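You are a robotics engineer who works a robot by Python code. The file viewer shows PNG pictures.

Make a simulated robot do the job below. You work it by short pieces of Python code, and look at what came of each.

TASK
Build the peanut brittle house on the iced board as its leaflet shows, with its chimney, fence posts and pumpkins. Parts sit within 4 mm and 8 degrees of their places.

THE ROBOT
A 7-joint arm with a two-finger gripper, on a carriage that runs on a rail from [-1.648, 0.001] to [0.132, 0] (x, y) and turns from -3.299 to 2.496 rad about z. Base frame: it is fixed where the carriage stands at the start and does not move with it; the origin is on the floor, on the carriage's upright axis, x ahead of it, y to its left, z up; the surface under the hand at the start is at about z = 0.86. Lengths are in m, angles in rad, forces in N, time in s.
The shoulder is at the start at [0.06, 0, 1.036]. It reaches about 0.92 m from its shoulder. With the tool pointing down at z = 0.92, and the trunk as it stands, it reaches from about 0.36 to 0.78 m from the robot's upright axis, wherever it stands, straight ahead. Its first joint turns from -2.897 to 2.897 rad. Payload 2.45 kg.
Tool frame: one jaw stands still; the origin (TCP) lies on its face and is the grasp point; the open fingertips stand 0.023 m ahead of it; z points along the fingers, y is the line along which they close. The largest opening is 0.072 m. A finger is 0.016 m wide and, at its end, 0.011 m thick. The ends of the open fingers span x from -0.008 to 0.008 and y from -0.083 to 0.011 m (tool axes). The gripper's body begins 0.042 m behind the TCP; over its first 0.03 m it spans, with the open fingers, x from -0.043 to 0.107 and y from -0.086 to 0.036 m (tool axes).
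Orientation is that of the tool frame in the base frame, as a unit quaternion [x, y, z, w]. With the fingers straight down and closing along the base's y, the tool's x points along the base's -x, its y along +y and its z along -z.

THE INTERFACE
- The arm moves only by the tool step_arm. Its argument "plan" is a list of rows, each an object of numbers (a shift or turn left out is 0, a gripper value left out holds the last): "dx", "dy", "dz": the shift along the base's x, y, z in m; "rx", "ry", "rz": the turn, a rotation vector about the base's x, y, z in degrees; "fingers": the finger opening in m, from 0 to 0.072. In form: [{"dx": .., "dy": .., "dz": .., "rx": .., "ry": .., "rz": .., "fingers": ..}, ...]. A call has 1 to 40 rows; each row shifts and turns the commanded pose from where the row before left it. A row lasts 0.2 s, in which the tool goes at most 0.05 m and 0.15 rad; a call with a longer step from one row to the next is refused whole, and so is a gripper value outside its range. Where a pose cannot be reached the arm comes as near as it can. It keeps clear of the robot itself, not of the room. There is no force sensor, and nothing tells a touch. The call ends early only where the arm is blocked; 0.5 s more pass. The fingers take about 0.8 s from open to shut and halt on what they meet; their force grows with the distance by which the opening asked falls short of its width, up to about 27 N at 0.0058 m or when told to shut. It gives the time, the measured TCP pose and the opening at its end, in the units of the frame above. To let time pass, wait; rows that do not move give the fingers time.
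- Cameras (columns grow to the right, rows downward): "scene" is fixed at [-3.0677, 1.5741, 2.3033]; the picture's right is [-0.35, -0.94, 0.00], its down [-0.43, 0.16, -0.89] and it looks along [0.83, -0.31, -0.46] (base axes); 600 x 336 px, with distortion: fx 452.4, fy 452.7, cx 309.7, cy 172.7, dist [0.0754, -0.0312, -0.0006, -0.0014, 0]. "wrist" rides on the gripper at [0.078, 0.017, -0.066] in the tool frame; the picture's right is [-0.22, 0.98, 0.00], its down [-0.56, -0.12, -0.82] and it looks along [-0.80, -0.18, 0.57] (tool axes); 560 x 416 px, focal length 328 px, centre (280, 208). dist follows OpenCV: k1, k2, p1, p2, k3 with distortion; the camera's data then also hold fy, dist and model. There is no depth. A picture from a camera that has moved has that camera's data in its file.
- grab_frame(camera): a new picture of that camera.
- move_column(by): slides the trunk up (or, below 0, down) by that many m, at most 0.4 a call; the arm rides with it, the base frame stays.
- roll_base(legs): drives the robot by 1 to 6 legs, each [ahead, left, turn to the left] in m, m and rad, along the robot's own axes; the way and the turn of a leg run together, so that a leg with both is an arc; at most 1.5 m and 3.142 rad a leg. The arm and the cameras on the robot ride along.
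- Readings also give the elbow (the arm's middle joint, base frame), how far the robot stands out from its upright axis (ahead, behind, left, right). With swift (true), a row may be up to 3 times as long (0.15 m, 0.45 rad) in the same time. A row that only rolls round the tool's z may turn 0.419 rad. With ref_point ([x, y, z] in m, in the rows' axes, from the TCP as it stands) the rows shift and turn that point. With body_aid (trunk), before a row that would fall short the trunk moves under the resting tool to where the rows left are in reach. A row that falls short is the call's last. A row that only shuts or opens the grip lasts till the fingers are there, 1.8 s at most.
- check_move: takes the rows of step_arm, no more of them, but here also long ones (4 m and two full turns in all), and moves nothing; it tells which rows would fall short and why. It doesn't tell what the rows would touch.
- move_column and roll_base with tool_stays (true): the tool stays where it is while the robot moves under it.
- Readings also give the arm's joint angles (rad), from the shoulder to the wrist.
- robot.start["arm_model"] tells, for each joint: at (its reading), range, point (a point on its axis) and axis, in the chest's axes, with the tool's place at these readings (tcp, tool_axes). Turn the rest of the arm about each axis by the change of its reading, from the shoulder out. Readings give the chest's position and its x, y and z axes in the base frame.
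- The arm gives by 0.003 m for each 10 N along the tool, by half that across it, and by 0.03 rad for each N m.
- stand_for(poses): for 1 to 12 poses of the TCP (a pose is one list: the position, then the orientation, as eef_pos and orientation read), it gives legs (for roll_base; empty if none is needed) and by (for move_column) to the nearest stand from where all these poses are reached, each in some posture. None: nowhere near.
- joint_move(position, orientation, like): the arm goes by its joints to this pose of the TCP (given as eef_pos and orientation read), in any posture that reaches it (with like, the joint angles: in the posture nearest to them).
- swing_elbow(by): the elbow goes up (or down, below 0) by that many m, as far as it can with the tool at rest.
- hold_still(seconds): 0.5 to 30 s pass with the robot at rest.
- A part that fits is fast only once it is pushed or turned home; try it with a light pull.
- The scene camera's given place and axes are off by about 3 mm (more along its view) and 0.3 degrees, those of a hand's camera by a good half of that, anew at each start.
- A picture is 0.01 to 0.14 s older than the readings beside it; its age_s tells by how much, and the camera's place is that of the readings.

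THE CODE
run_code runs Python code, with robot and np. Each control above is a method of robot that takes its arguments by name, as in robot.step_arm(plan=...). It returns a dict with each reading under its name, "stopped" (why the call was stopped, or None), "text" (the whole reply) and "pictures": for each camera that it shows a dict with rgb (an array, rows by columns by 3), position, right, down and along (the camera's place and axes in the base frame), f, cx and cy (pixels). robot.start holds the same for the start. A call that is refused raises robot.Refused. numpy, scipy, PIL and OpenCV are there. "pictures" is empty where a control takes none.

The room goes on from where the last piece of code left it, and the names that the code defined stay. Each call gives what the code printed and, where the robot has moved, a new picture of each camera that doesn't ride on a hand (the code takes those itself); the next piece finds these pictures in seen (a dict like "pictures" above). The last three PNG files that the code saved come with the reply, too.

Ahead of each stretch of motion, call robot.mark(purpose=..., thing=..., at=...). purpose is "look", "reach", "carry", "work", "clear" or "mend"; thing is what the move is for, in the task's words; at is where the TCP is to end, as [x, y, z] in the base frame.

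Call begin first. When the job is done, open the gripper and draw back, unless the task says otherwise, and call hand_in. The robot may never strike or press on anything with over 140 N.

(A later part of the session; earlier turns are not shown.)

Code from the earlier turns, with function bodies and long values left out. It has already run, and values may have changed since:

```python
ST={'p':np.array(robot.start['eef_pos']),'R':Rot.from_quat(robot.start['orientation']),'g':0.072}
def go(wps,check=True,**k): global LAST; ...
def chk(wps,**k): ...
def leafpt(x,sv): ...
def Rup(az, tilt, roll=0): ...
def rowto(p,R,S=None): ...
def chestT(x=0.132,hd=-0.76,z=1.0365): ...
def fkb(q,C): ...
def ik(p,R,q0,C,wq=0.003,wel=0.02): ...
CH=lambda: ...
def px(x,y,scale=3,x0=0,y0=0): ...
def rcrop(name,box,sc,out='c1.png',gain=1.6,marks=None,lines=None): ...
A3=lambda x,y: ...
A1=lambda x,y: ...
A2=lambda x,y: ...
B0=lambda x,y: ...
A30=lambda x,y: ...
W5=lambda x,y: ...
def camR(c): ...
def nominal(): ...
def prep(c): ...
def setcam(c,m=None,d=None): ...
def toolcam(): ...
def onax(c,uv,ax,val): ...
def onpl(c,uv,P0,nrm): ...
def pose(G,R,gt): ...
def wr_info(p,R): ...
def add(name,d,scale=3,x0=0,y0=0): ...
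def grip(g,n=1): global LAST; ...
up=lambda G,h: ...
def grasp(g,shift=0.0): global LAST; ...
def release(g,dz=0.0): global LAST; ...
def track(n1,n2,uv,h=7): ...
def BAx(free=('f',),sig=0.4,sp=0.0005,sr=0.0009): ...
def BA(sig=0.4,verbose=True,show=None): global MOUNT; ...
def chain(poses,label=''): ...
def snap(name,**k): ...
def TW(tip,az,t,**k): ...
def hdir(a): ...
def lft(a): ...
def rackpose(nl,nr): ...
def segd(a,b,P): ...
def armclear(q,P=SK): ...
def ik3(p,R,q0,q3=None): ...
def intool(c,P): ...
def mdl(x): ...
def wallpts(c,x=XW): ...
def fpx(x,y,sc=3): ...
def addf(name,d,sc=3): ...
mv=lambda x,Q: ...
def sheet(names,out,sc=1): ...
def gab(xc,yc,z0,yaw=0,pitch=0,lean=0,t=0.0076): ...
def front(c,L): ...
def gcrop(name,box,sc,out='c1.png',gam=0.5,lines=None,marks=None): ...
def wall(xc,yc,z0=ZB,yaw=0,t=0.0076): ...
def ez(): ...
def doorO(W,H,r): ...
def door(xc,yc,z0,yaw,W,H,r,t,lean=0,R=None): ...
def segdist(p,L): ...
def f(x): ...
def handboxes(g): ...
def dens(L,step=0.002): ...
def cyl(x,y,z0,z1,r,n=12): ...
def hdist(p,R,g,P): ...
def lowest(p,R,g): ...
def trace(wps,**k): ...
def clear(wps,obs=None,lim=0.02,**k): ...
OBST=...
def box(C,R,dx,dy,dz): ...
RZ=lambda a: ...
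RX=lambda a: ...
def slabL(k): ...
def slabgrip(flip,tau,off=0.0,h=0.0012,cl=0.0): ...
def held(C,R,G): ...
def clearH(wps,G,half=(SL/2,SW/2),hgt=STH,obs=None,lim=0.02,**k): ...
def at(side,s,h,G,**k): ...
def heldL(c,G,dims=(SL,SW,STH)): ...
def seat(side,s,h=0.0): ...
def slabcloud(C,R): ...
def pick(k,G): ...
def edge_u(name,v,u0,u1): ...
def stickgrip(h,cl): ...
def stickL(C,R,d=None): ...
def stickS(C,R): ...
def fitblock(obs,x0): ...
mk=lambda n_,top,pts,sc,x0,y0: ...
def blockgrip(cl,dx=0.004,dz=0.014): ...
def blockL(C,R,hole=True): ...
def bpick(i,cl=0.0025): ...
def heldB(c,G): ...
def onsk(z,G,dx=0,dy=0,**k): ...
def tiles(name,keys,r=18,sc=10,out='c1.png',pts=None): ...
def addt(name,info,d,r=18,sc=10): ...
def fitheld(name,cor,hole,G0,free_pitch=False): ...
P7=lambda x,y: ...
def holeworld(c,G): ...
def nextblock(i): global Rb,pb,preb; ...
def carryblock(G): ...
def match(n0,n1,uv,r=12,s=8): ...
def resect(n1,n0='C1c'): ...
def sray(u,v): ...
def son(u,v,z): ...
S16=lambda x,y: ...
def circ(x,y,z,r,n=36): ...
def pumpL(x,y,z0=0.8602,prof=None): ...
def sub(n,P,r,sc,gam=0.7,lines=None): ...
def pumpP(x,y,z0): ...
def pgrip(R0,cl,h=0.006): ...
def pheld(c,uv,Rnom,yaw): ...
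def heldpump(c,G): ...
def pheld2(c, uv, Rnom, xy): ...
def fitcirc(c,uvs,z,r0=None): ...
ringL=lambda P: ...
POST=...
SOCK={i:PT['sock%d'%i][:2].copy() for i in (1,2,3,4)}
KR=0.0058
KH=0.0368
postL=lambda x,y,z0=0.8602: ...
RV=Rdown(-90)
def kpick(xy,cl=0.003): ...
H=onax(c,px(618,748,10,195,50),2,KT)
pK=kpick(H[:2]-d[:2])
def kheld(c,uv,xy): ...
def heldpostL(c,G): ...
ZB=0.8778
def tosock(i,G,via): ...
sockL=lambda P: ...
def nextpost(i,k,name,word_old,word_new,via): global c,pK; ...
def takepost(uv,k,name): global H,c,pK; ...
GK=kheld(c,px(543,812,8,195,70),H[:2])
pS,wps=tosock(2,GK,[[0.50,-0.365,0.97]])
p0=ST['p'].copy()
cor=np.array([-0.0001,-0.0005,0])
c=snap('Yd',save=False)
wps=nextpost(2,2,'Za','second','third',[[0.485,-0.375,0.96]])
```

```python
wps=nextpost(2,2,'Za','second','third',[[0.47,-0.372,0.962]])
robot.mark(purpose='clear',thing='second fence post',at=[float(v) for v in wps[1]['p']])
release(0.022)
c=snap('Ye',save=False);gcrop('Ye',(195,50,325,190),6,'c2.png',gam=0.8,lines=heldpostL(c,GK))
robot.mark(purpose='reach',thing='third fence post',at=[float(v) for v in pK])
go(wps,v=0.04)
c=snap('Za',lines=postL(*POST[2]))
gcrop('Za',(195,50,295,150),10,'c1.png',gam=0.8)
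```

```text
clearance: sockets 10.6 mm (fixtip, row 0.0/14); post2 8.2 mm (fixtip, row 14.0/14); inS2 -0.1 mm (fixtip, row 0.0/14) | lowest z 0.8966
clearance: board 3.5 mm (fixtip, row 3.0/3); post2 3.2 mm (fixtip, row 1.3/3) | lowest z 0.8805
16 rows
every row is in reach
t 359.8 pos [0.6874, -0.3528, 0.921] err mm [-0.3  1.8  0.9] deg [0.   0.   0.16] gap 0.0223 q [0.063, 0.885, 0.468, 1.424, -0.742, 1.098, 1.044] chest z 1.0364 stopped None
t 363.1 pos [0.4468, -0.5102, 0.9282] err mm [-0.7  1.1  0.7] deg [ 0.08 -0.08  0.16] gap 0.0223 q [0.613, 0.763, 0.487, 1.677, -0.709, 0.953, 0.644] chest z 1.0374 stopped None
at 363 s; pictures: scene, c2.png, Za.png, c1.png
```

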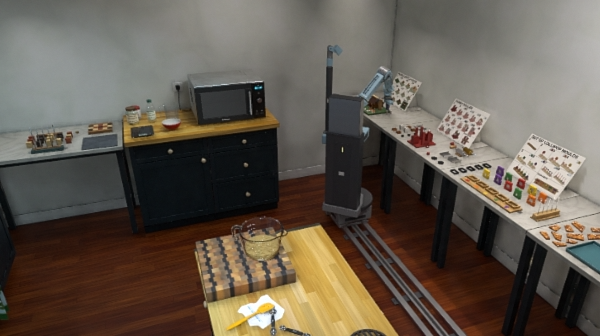

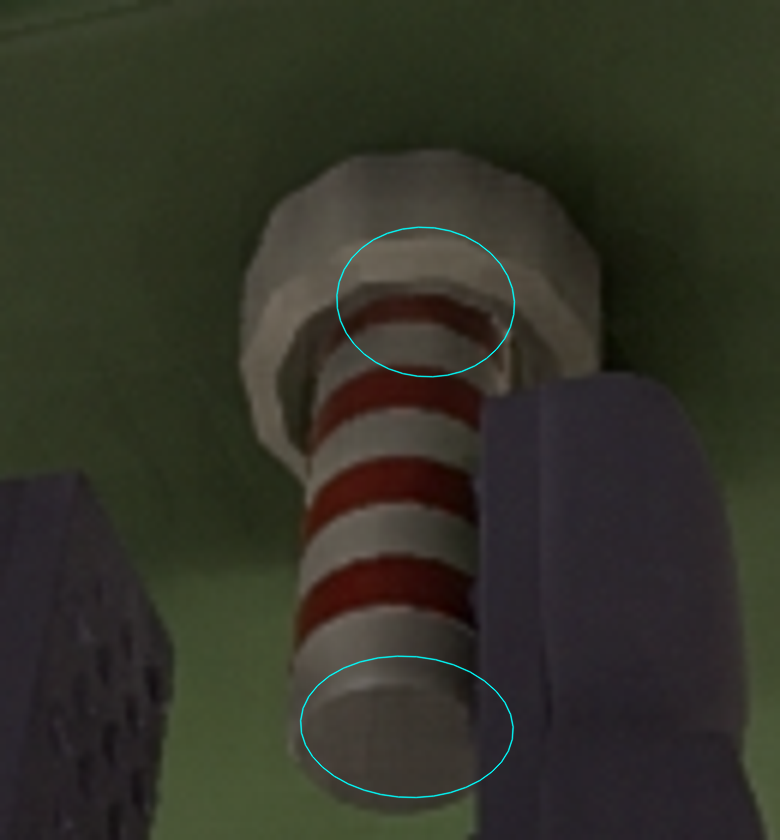

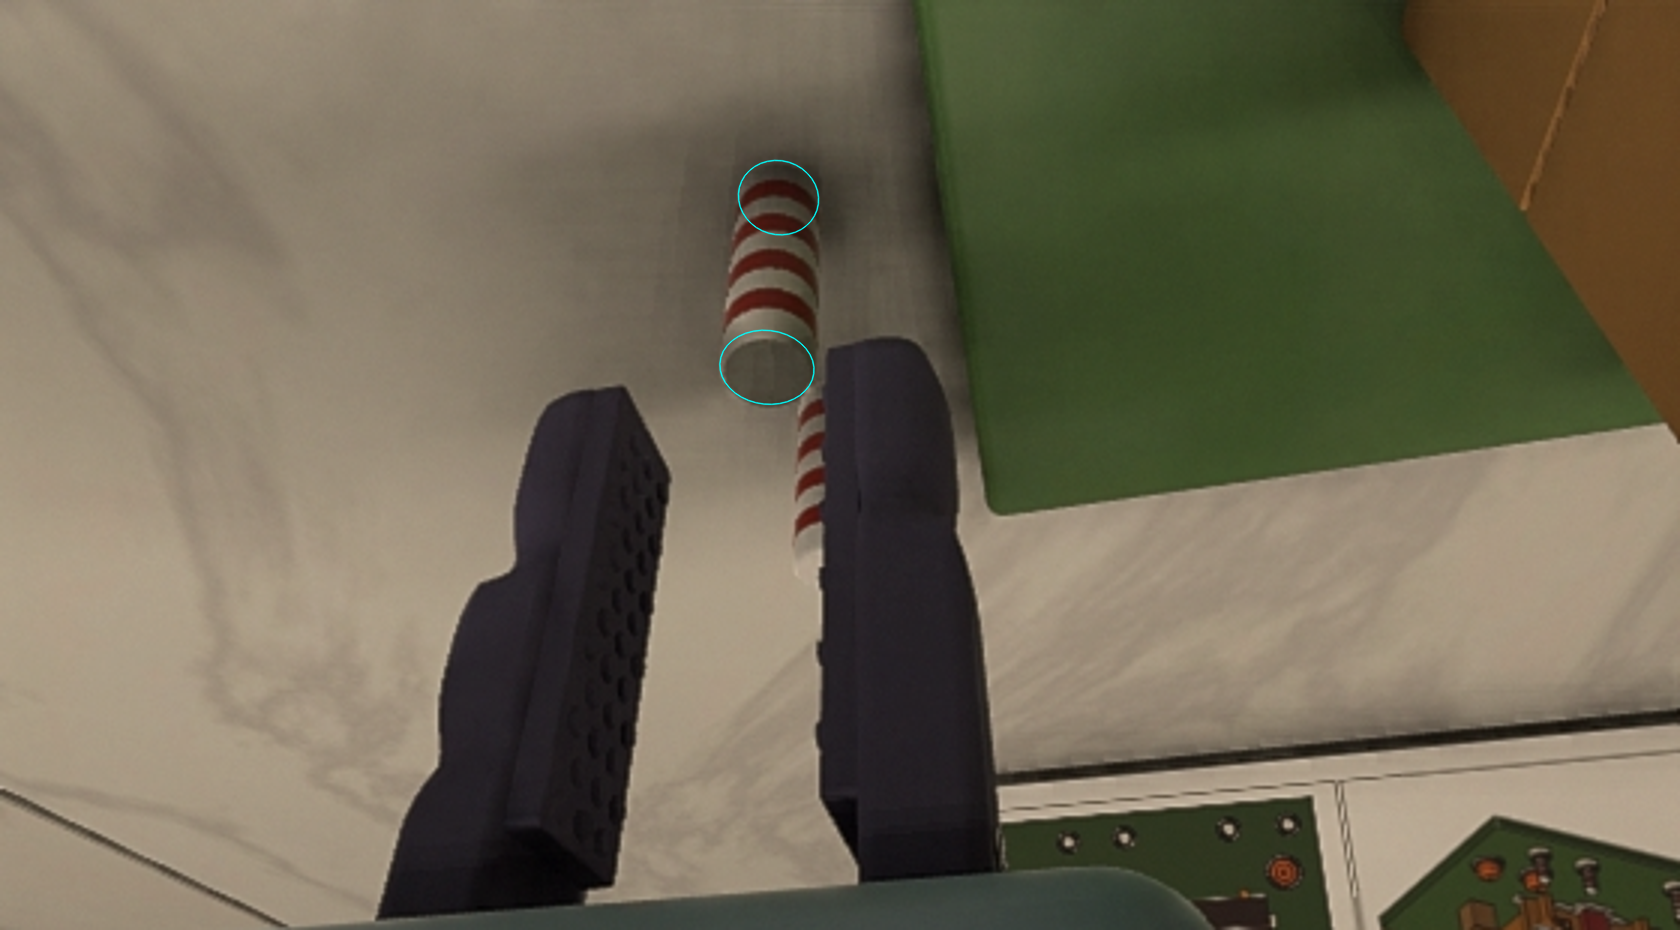

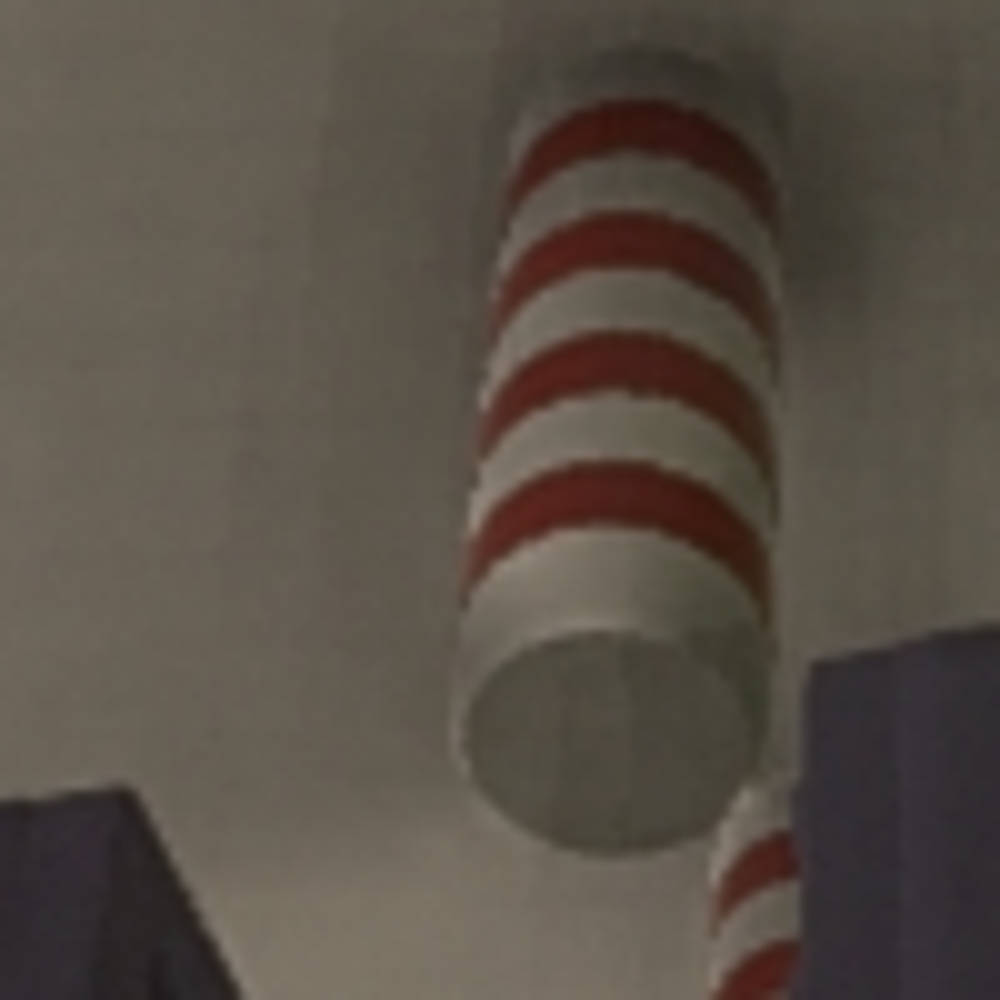

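```python
takepost(px(610,744,10,195,50),2,'Zb')
```

```text
[ 0.4384 -0.5112  0.897 ] [-0.0001  0.0009  0.0006] [ 0.4385 -0.5105]
[ 0.4474 -0.5121  0.9035]
clearance: board 3.5 mm (fixtip, row 4.0/4); post2 3.1 mm (fixtip, row 2.0/4) | lowest z 0.8805
t 364.1 pos [0.4473, -0.51, 0.9052] err mm [-0.1  2.1  1.7] deg [ 0.   -0.16  0.16] gap 0.0223 q [0.599, 0.798, 0.464, 1.689, -0.714, 0.899, 0.675] chest z 1.0373 stopped None
[-0.0512  2.1347  1.7   ]
t 364.8 pos [0.4443, -0.5103, 0.9049] err mm [-0.3  1.8  1.4] deg [ 0.   -0.16  0.16] gap 0.011 q [0.604, 0.796, 0.464, 1.693, -0.712, 0.895, 0.672] chest z 1.0373 stopped None
at 365 s; pictures: scene, Zb.png, c1.png
```

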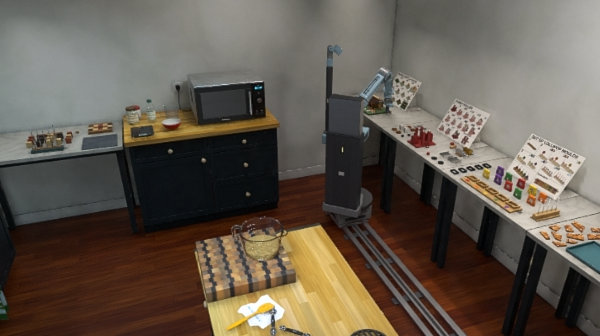

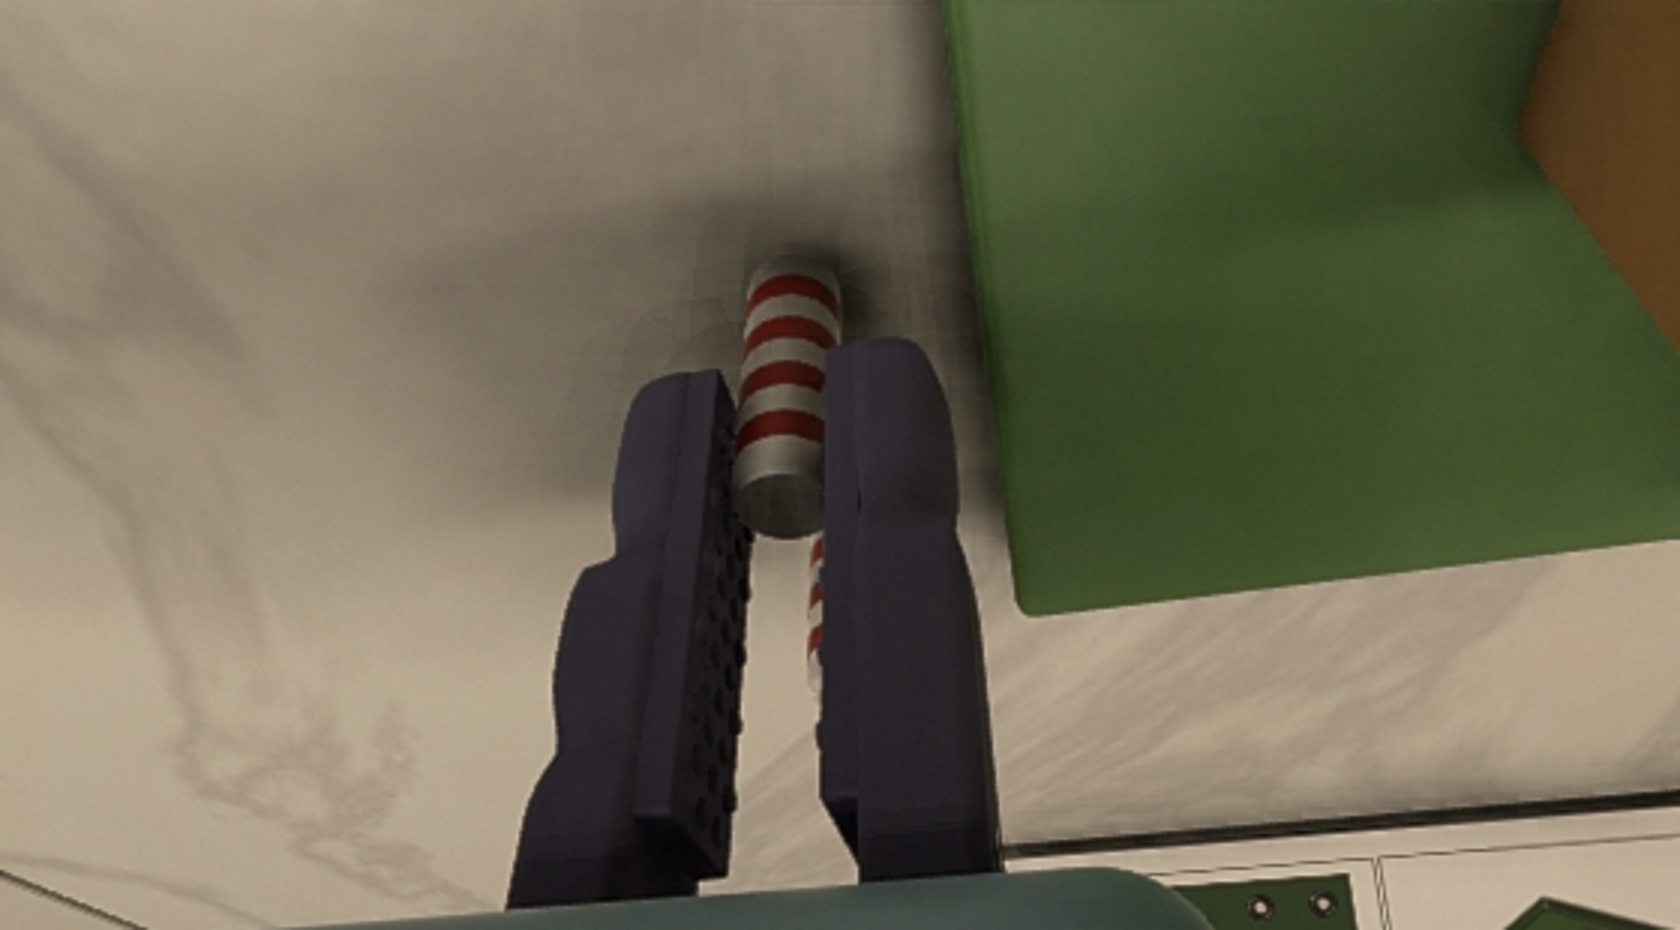

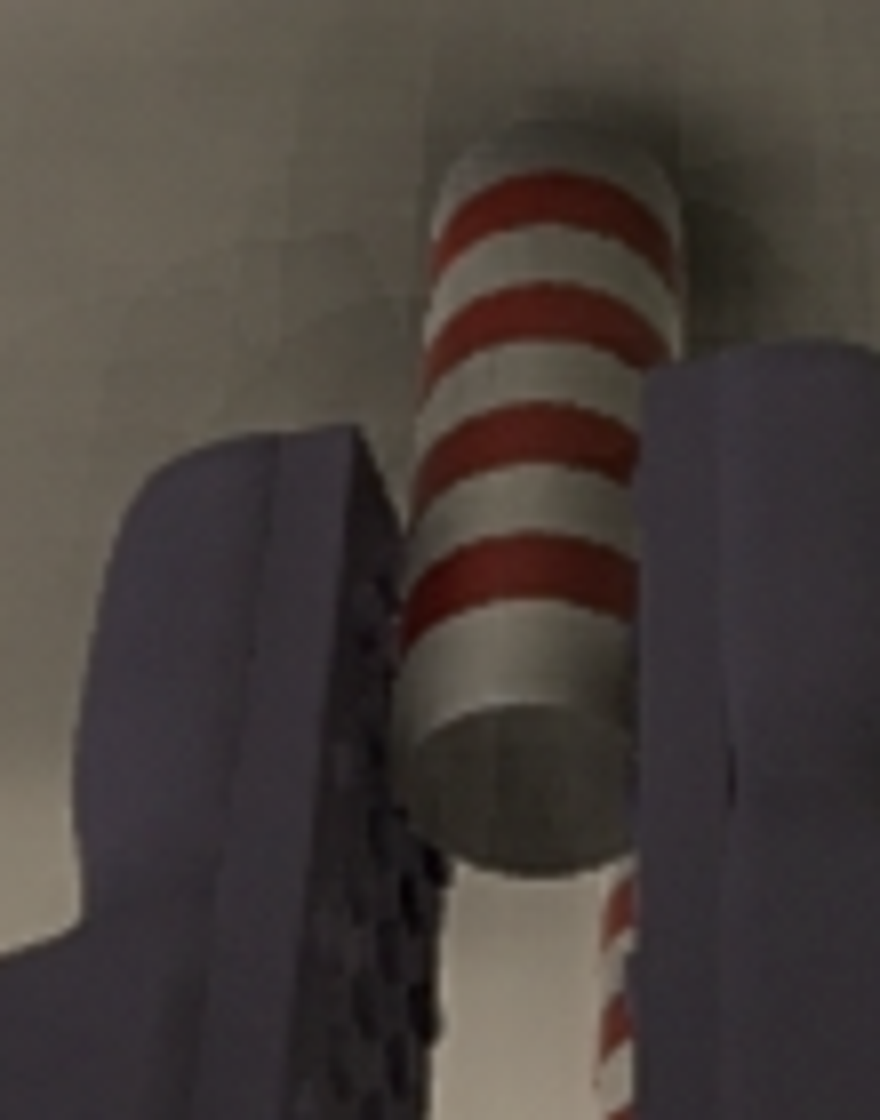

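```python
GK=kheld(c,px(528,790,8,195,70),H[:2]);print(GK[0])
OBST.pop('post2')
pS,wps=tosock(3,GK,[[0.485,-0.38,0.972]])
for w in wps[-2:]: w['p']=w['p']+[0.0003,-0.001,0]
clear(wps,v=0.04);clearH(wps,GK,half=(KR,KR),hgt=KH,v=0.04);chk(wps+[dict(p=pS)],v=0.04)
clear([dict(p=pS)],start=dict(p=wps[-1]['p'],R=RV,g=0.022));print(pS)
```

```text
miss [ 0.0003 -0.0001  0.    ]
foot in tool [-0.0002 -0.0061  0.0448]
[0.0061 0.0002 0.0448]
clearance: board 3.5 mm (fixtip, row 0.0/12) | lowest z 0.8805
held part clearance: sockets 5.0 mm (row 12.0/12); board 12.2 mm (row 1.3/12)
13 rows
every row is in reach
clearance: sockets 13.6 mm (fixtip, row 2.0/2) | lowest z 0.8996
[ 0.5879 -0.3537  0.9226]
at 365 s; pictures: scene
```

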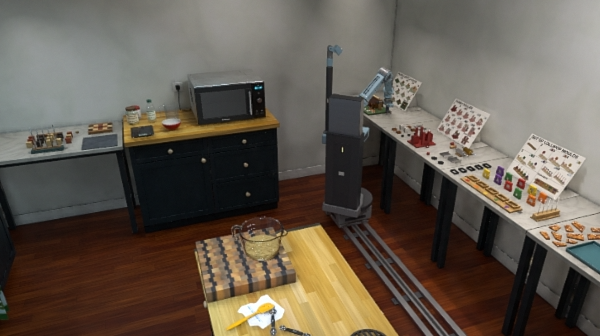

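```python
robot.mark(purpose='carry',thing='third fence post',at=[float(v) for v in pS])
go(wps,v=0.04)
c=snap('Zc',lines=sockL(SOCK[3])+sockL(SOCK[4])+postL(*SOCK[2],z0=ZB)[1:]);print(heldpump(c,GK),c['ptrue']-c['cmd']['p'])
gcrop('Zc',(205,50,325,190),8,'c1.png',gam=0.8,lines=heldpostL(c,GK)+sockL(SOCK[3])[:1])
```

```text
t 367.7 pos [0.5877, -0.3523, 0.9357] err mm [-0.5  2.4  1.1] deg [ 0.   -0.16  0.16] gap 0.0104 q [0.236, 0.705, 0.496, 1.773, -0.691, 0.908, 1.068] chest z 1.0372 stopped None
[ 0.5816 -0.3526  0.8906] [-0.0007  0.0023  0.0008]
at 368 s; pictures: scene, Zc.png, c1.png
```

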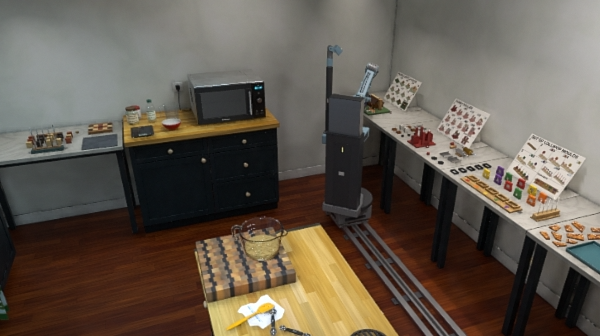

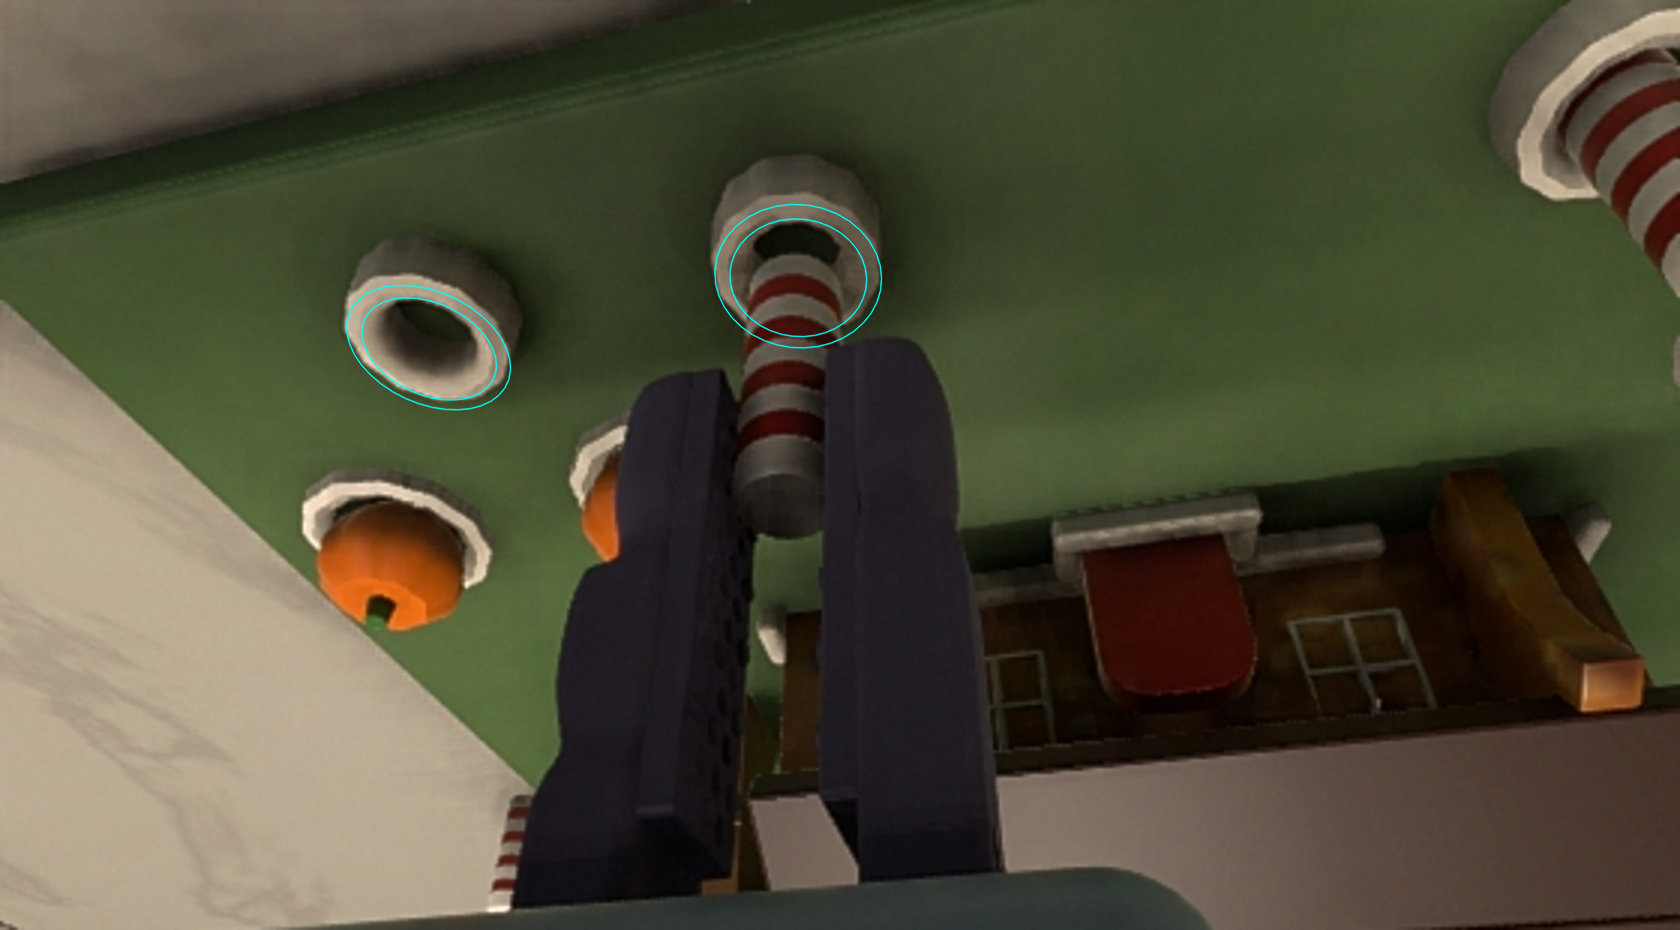

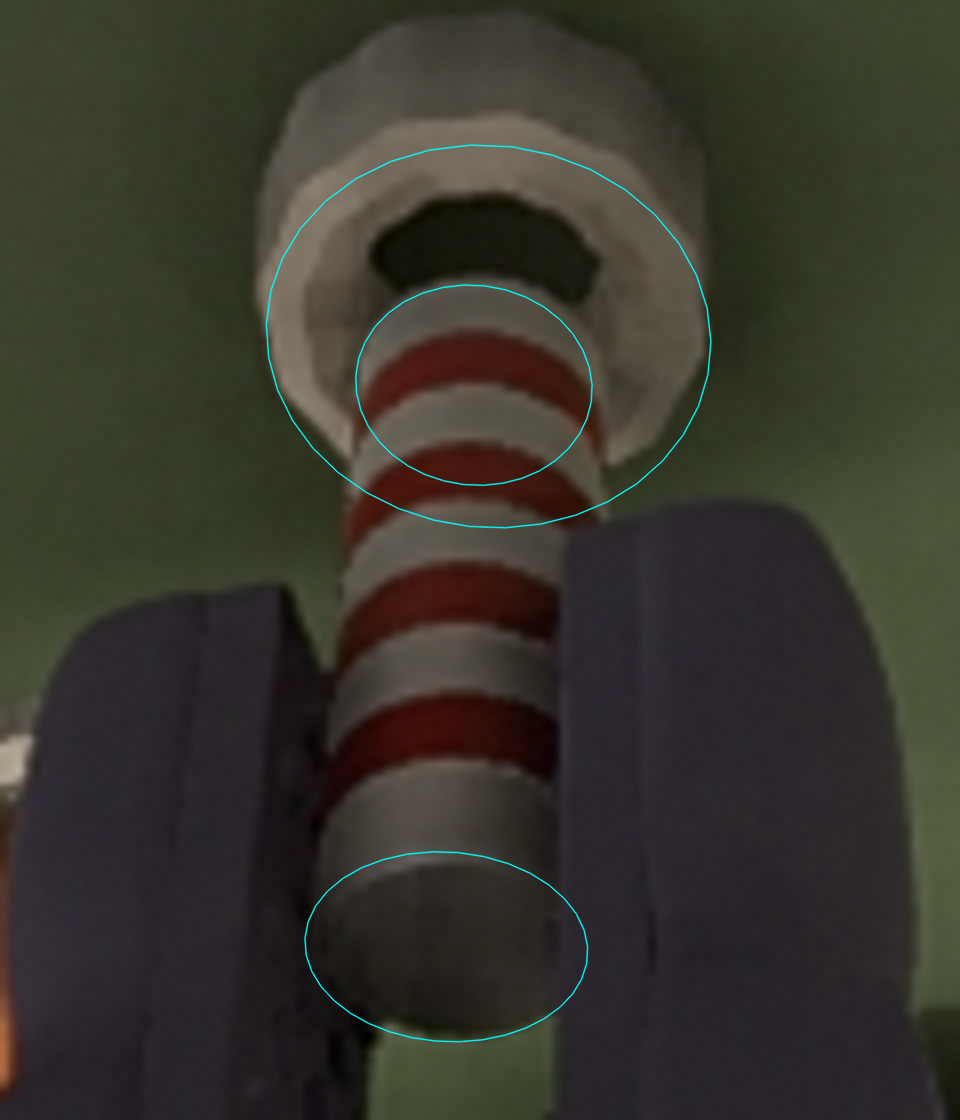

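```python
p0=ST['p'].copy();cor=np.array([0.0001,-0.0004,0])
go([dict(p=p0+cor+[0,0,-0.004],v=0.005,b=0.002),dict(p=p0+cor+[0,0,-0.0135],v=0.005)]);print(ez())
c=snap('Zd',save=False);print(heldpump(c,GK),c['ptrue']-c['cmd']['p'])
gcrop('Zd',(205,50,325,190),8,'c1.png',gam=0.8,lines=heldpostL(c,GK)+sockL(SOCK[3])[:1])
wps=nextpost(3,1,'Qa','third','fourth',[[0.462,-0.38,0.962]])
```

```text
t 368.5 pos [0.588, -0.3547, 0.9226] err mm [-0.3  0.4  1.5] deg [0.   0.   0.16] gap 0.0104 q [0.227, 0.726, 0.482, 1.775, -0.695, 0.88, 1.084] chest z 1.0373 stopped None
[-0.3444  0.3926  1.5321]
[ 0.5822 -0.3555  0.8783] [-0.0001 -0.0002  0.002 ]
clearance: sockets 11.6 mm (fixtip, row 0.0/13); post1 8.2 mm (fixtip, row 13.0/13); inS3 0.7 mm (fixtip, row 0.0/13) | lowest z 0.8976
clearance: board 3.5 mm (fixtip, row 3.0/3); post1 3.2 mm (fixtip, row 1.3/3) | lowest z 0.8805
14 rows
every row is in reach
at 368 s; pictures: scene, c1.png
```

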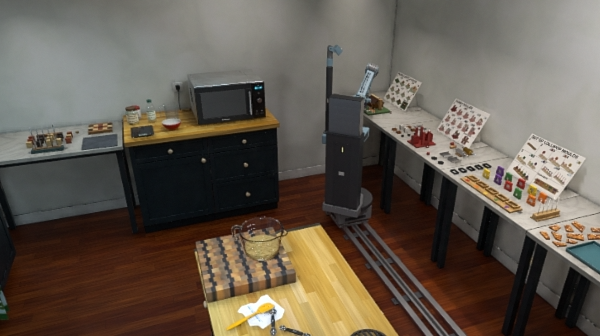

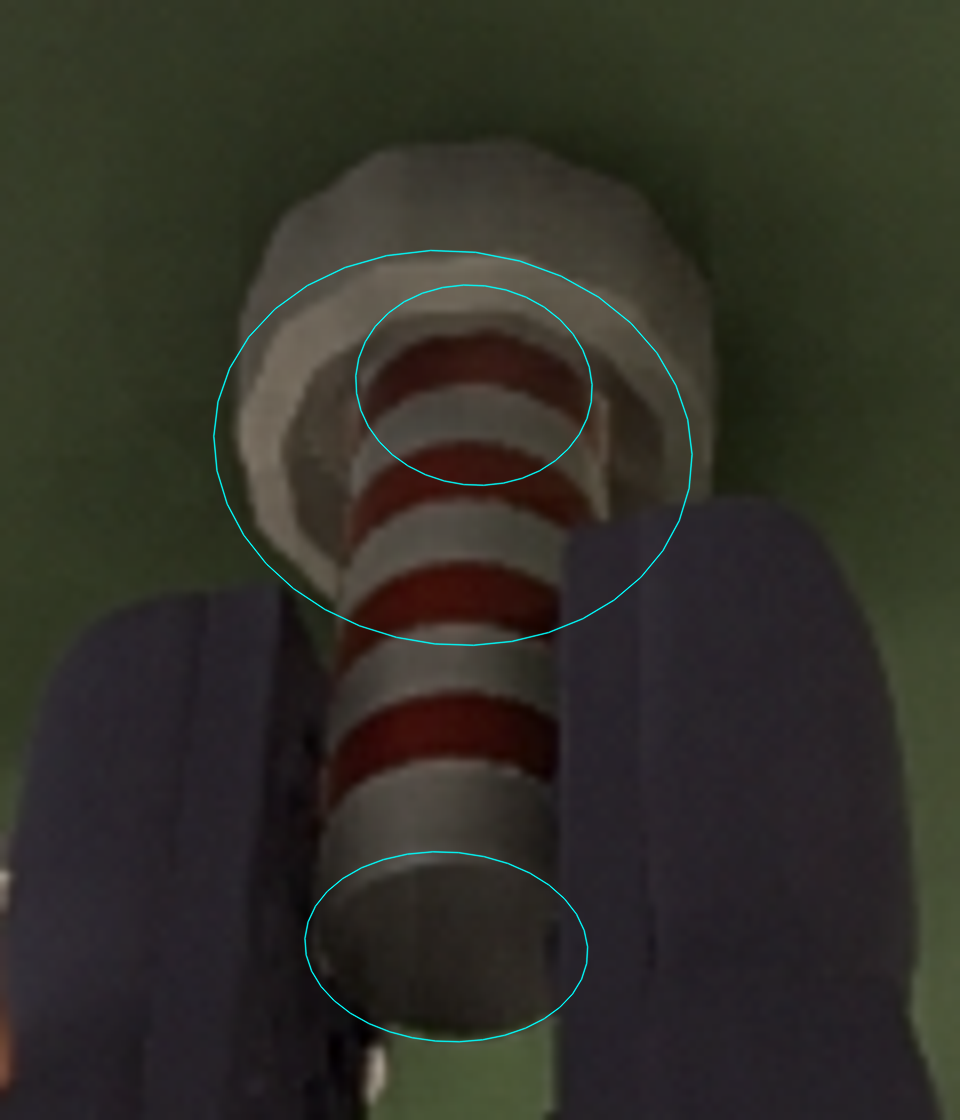

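```python
robot.mark(purpose='clear',thing='third fence post',at=[float(v) for v in wps[1]['p']])
release(0.022)
c=snap('Ze',save=False);gcrop('Ze',(195,50,325,190),6,'c2.png',gam=0.8,lines=heldpostL(c,GK))
robot.mark(purpose='reach',thing='fourth fence post',at=[float(v) for v in pK])
go(wps,v=0.04)
c=snap('Qa',lines=postL(*POST[1]))
gcrop('Qa',(195,50,295,150),10,'c1.png',gam=0.8)
```

```text
t 369.0 pos [0.5881, -0.3547, 0.9224] err mm [-0.2  0.4  1.3] deg [0.   0.   0.16] gap 0.0214 q [0.227, 0.726, 0.482, 1.775, -0.695, 0.88, 1.084] chest z 1.0372 stopped None
t 372.1 pos [0.4461, -0.5492, 0.9283] err mm [-0.2  2.3  0.8] deg [ 0.08 -0.08  0.16] gap 0.0214 q [0.611, 0.822, 0.459, 1.532, -0.709, 1.042, 0.536] chest z 1.0372 stopped None
at 372 s; pictures: scene, c2.png, Qa.png, c1.png
```

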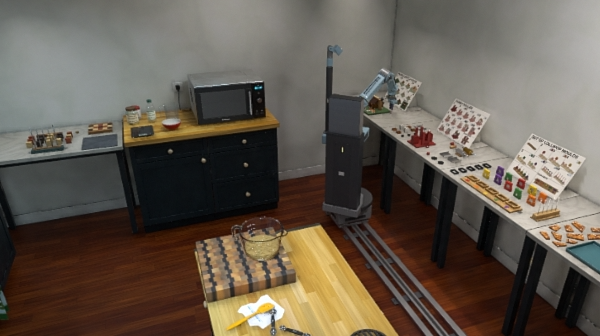

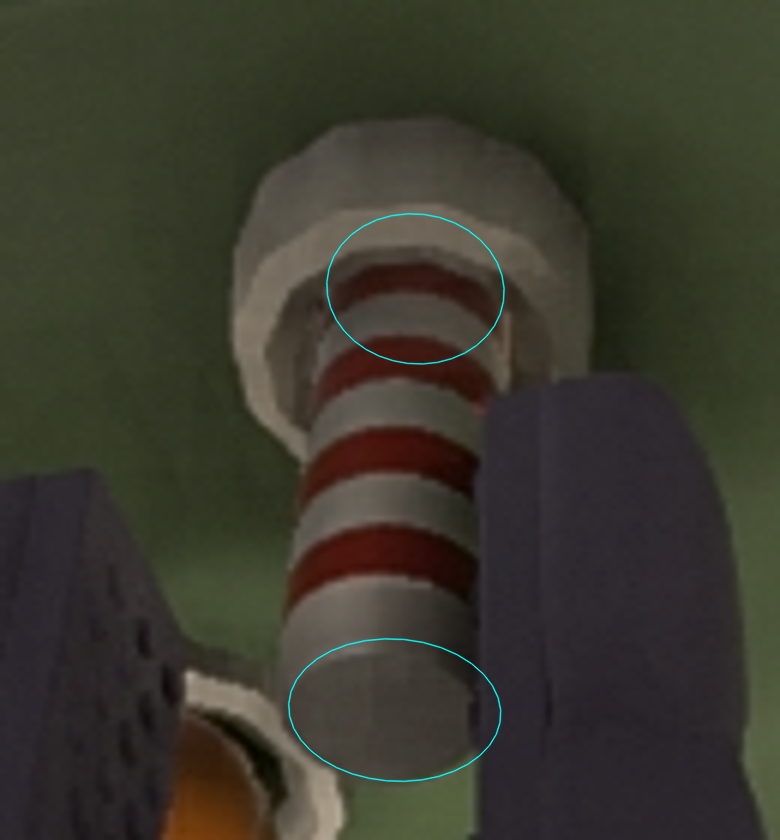

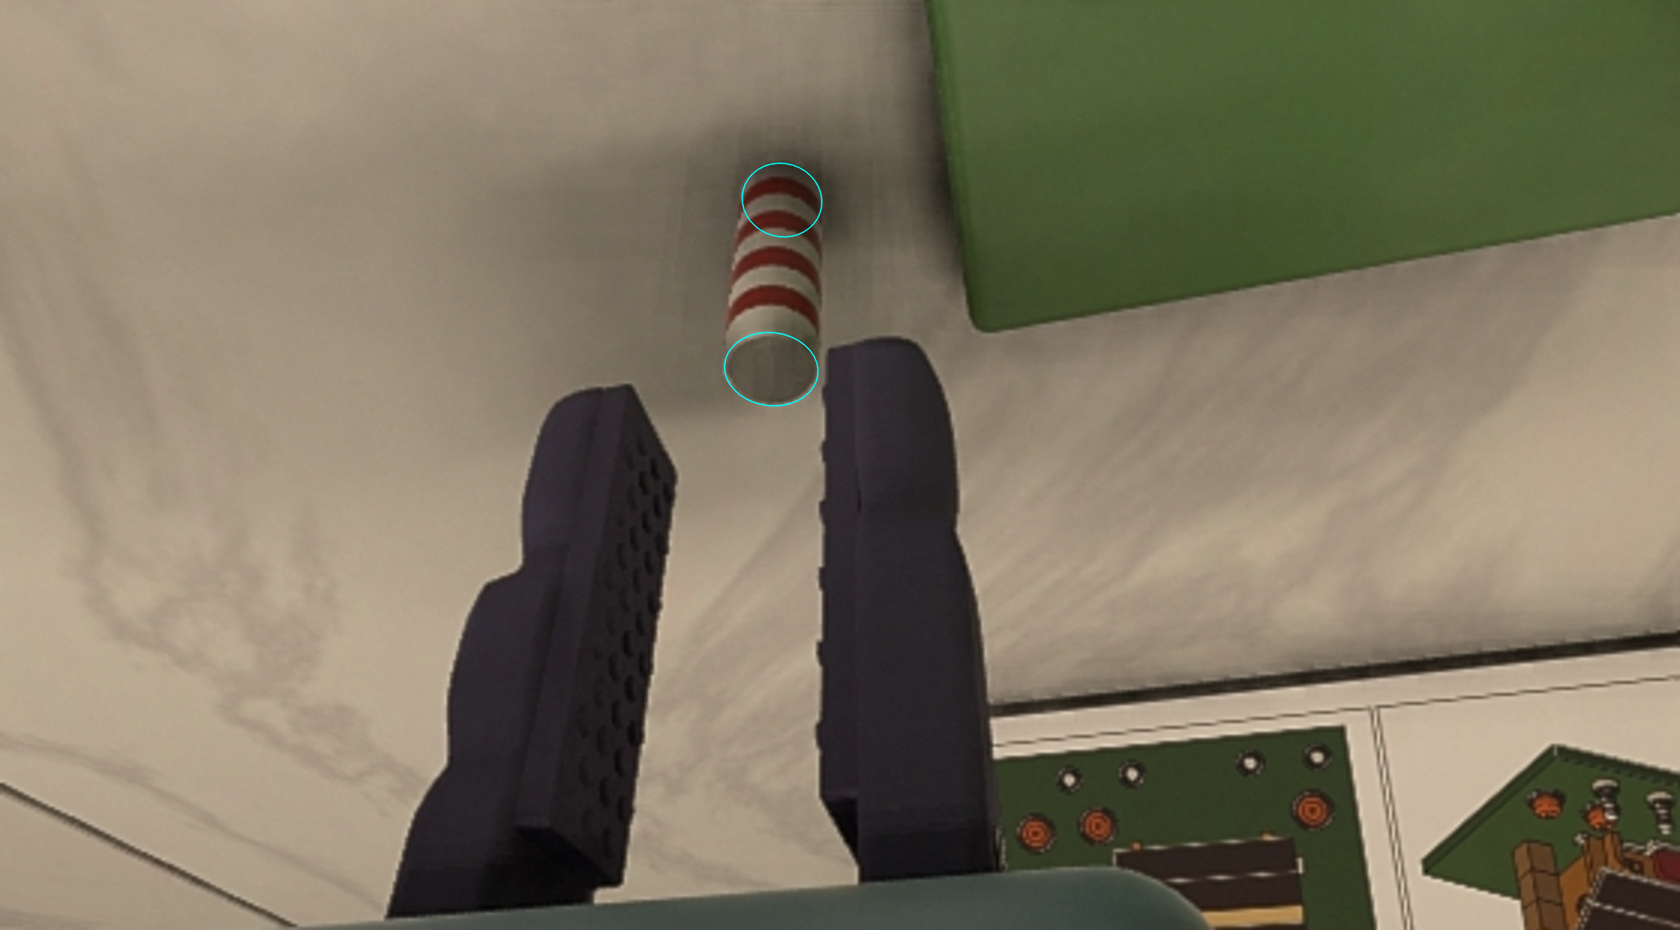

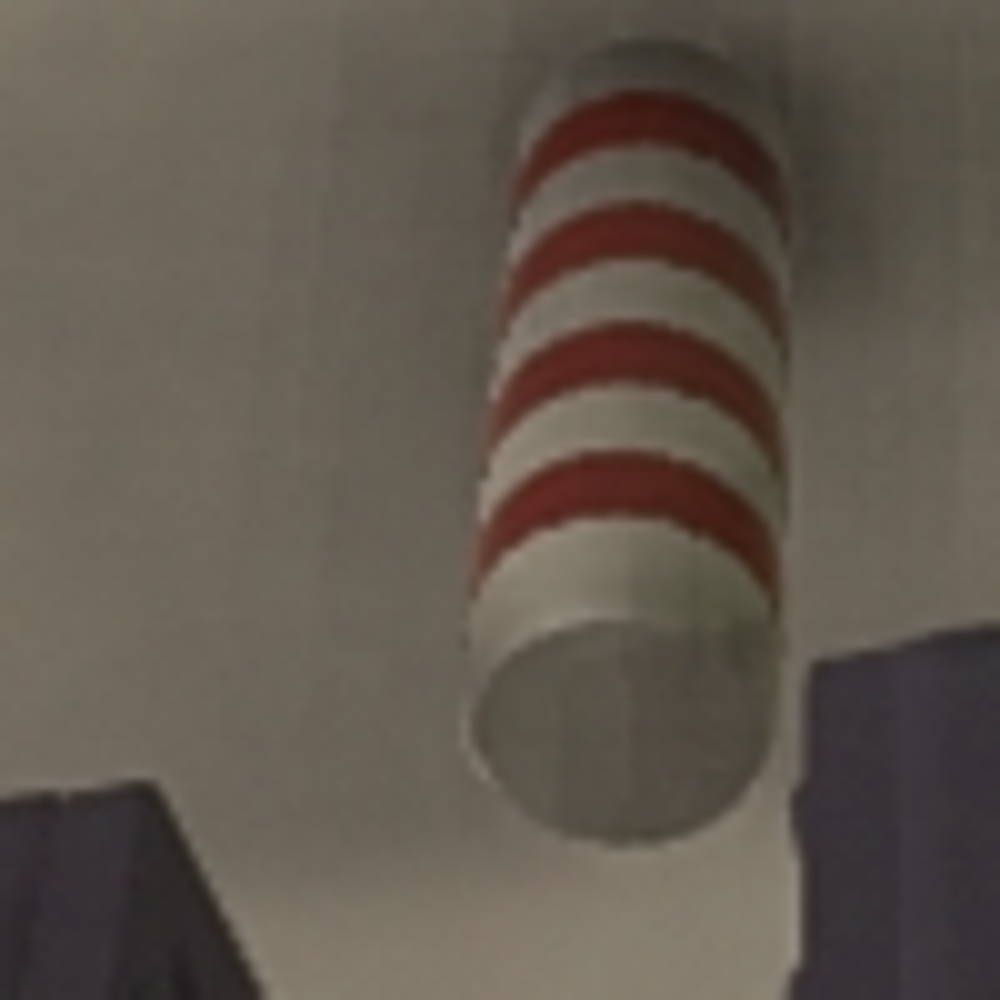

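```python
takepost(px(621,733,10,195,50),1,'Qb')
```

```text
[ 0.4373 -0.5506  0.897 ] [-0.0004  0.0017  0.0011] [ 0.4373 -0.5507]
[ 0.4466 -0.5523  0.9035]
clearance: board 3.5 mm (fixtip, row 4.0/4); post1 3.5 mm (fixtip, row 1.7/4) | lowest z 0.8805
t 373.3 pos [0.4471, -0.5503, 0.9053] err mm [0.5 2.  1.8] deg [0.   0.   0.16] gap 0.0214 q [0.614, 0.862, 0.466, 1.538, -0.735, 0.997, 0.578] chest z 1.0353 stopped None
[0.5236 2.0155 1.8   ]
t 374.5 pos [0.4423, -0.5512, 0.9055] err mm [-1.5  1.1  2. ] deg [0.   0.   0.16] gap 0.0103 q [0.62, 0.86, 0.466, 1.546, -0.735, 0.993, 0.576] chest z 1.0353 stopped None
at 375 s; pictures: scene, Qb.png, c1.png
```

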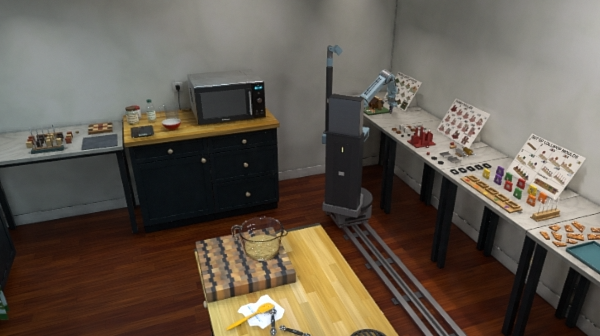

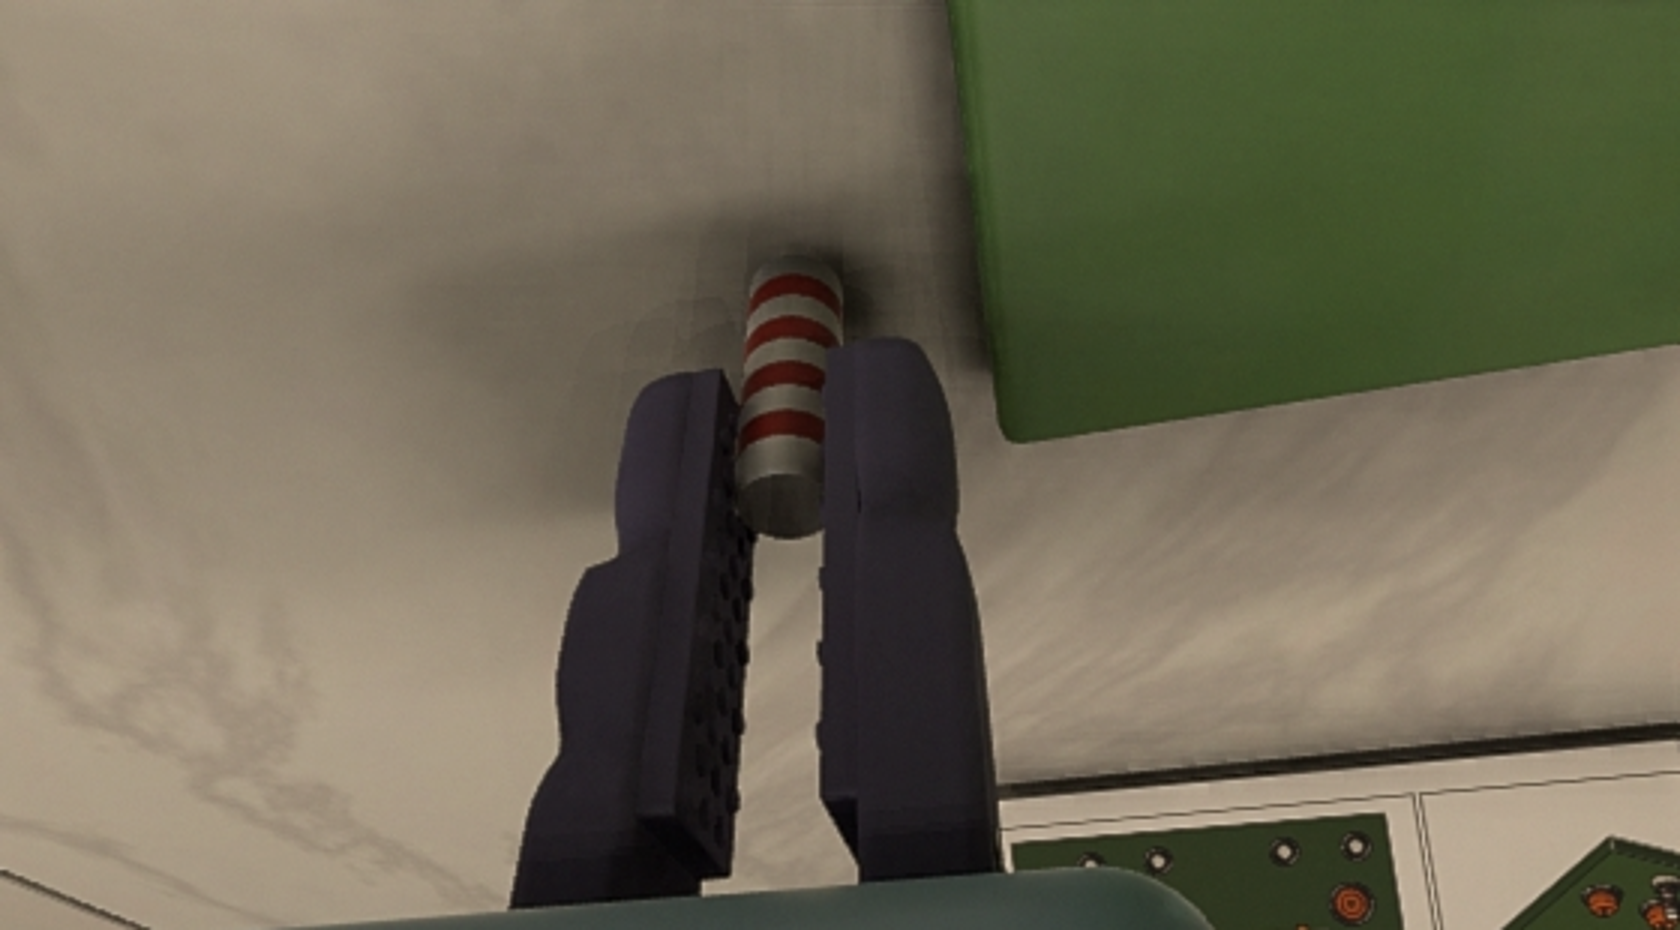

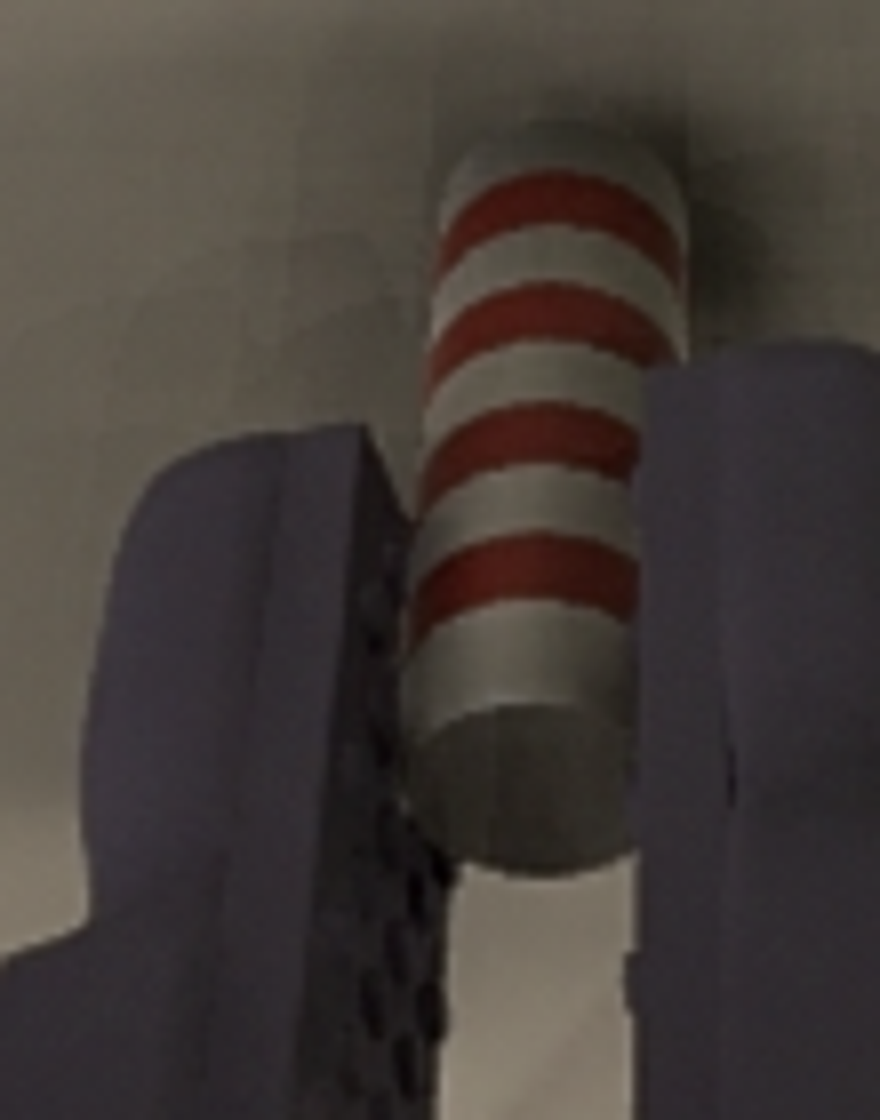

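```python
GK=kheld(c,px(534,790,8,195,70),H[:2]);print(GK[0])
OBST.pop('post1')
pS,wps=tosock(4,GK,[[0.463,-0.41,0.972]])
for w in wps[-2:]: w['p']=w['p']+[0.0003,-0.0012,0]
clear(wps,v=0.04);clearH(wps,GK,half=(KR,KR),hgt=KH,v=0.04);chk(wps+[dict(p=pS)],v=0.04)
clear([dict(p=pS)],start=dict(p=wps[-1]['p'],R=RV,g=0.022));print(pS)
```

```text
miss [ 0.0001 -0.0001  0.0001]
foot in tool [-0.0003 -0.0058  0.0448]
[0.0058 0.0003 0.0448]
clearance: board 3.6 mm (fixtip, row 0.0/12) | lowest z 0.8805
held part clearance: sockets 4.8 mm (row 12.0/12); board 12.7 mm (row 1.3/12)
12 rows
every row is in reach
clearance: sockets 13.6 mm (fixtip, row 2.0/2) | lowest z 0.8996
[ 0.5327 -0.3537  0.9226]
at 375 s; pictures: scene
```

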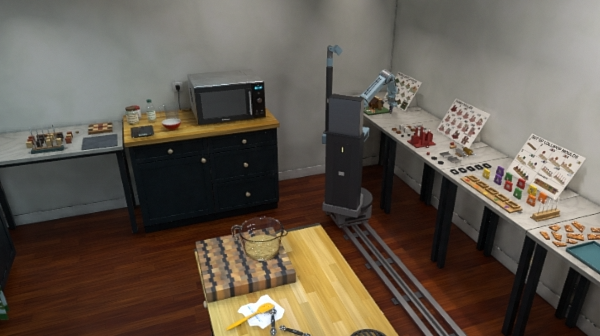

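```python
robot.mark(purpose='carry',thing='fourth fence post',at=[float(v) for v in pS])
go(wps,v=0.04)
c=snap('Qc',lines=sockL(SOCK[3])[:1]+sockL(SOCK[4])+postL(*SOCK[3],z0=ZB)[1:]);print(heldpump(c,GK),c['ptrue']-c['cmd']['p'])
gcrop('Qc',(205,50,325,190),8,'c1.png',gam=0.8,lines=heldpostL(c,GK)+sockL(SOCK[4])[:1])
```

```text
t 377.5 pos [0.5324, -0.354, 0.9359] err mm [-0.6  0.9  1.3] deg [0.   0.   0.16] gap 0.0103 q [0.335, 0.632, 0.504, 1.93, -0.67, 0.808, 1.056] chest z 1.0369 stopped None
[ 0.5269 -0.3534  0.8914] [-0.0003  0.0018  0.0016]
at 378 s; pictures: scene, Qc.png, c1.png
```

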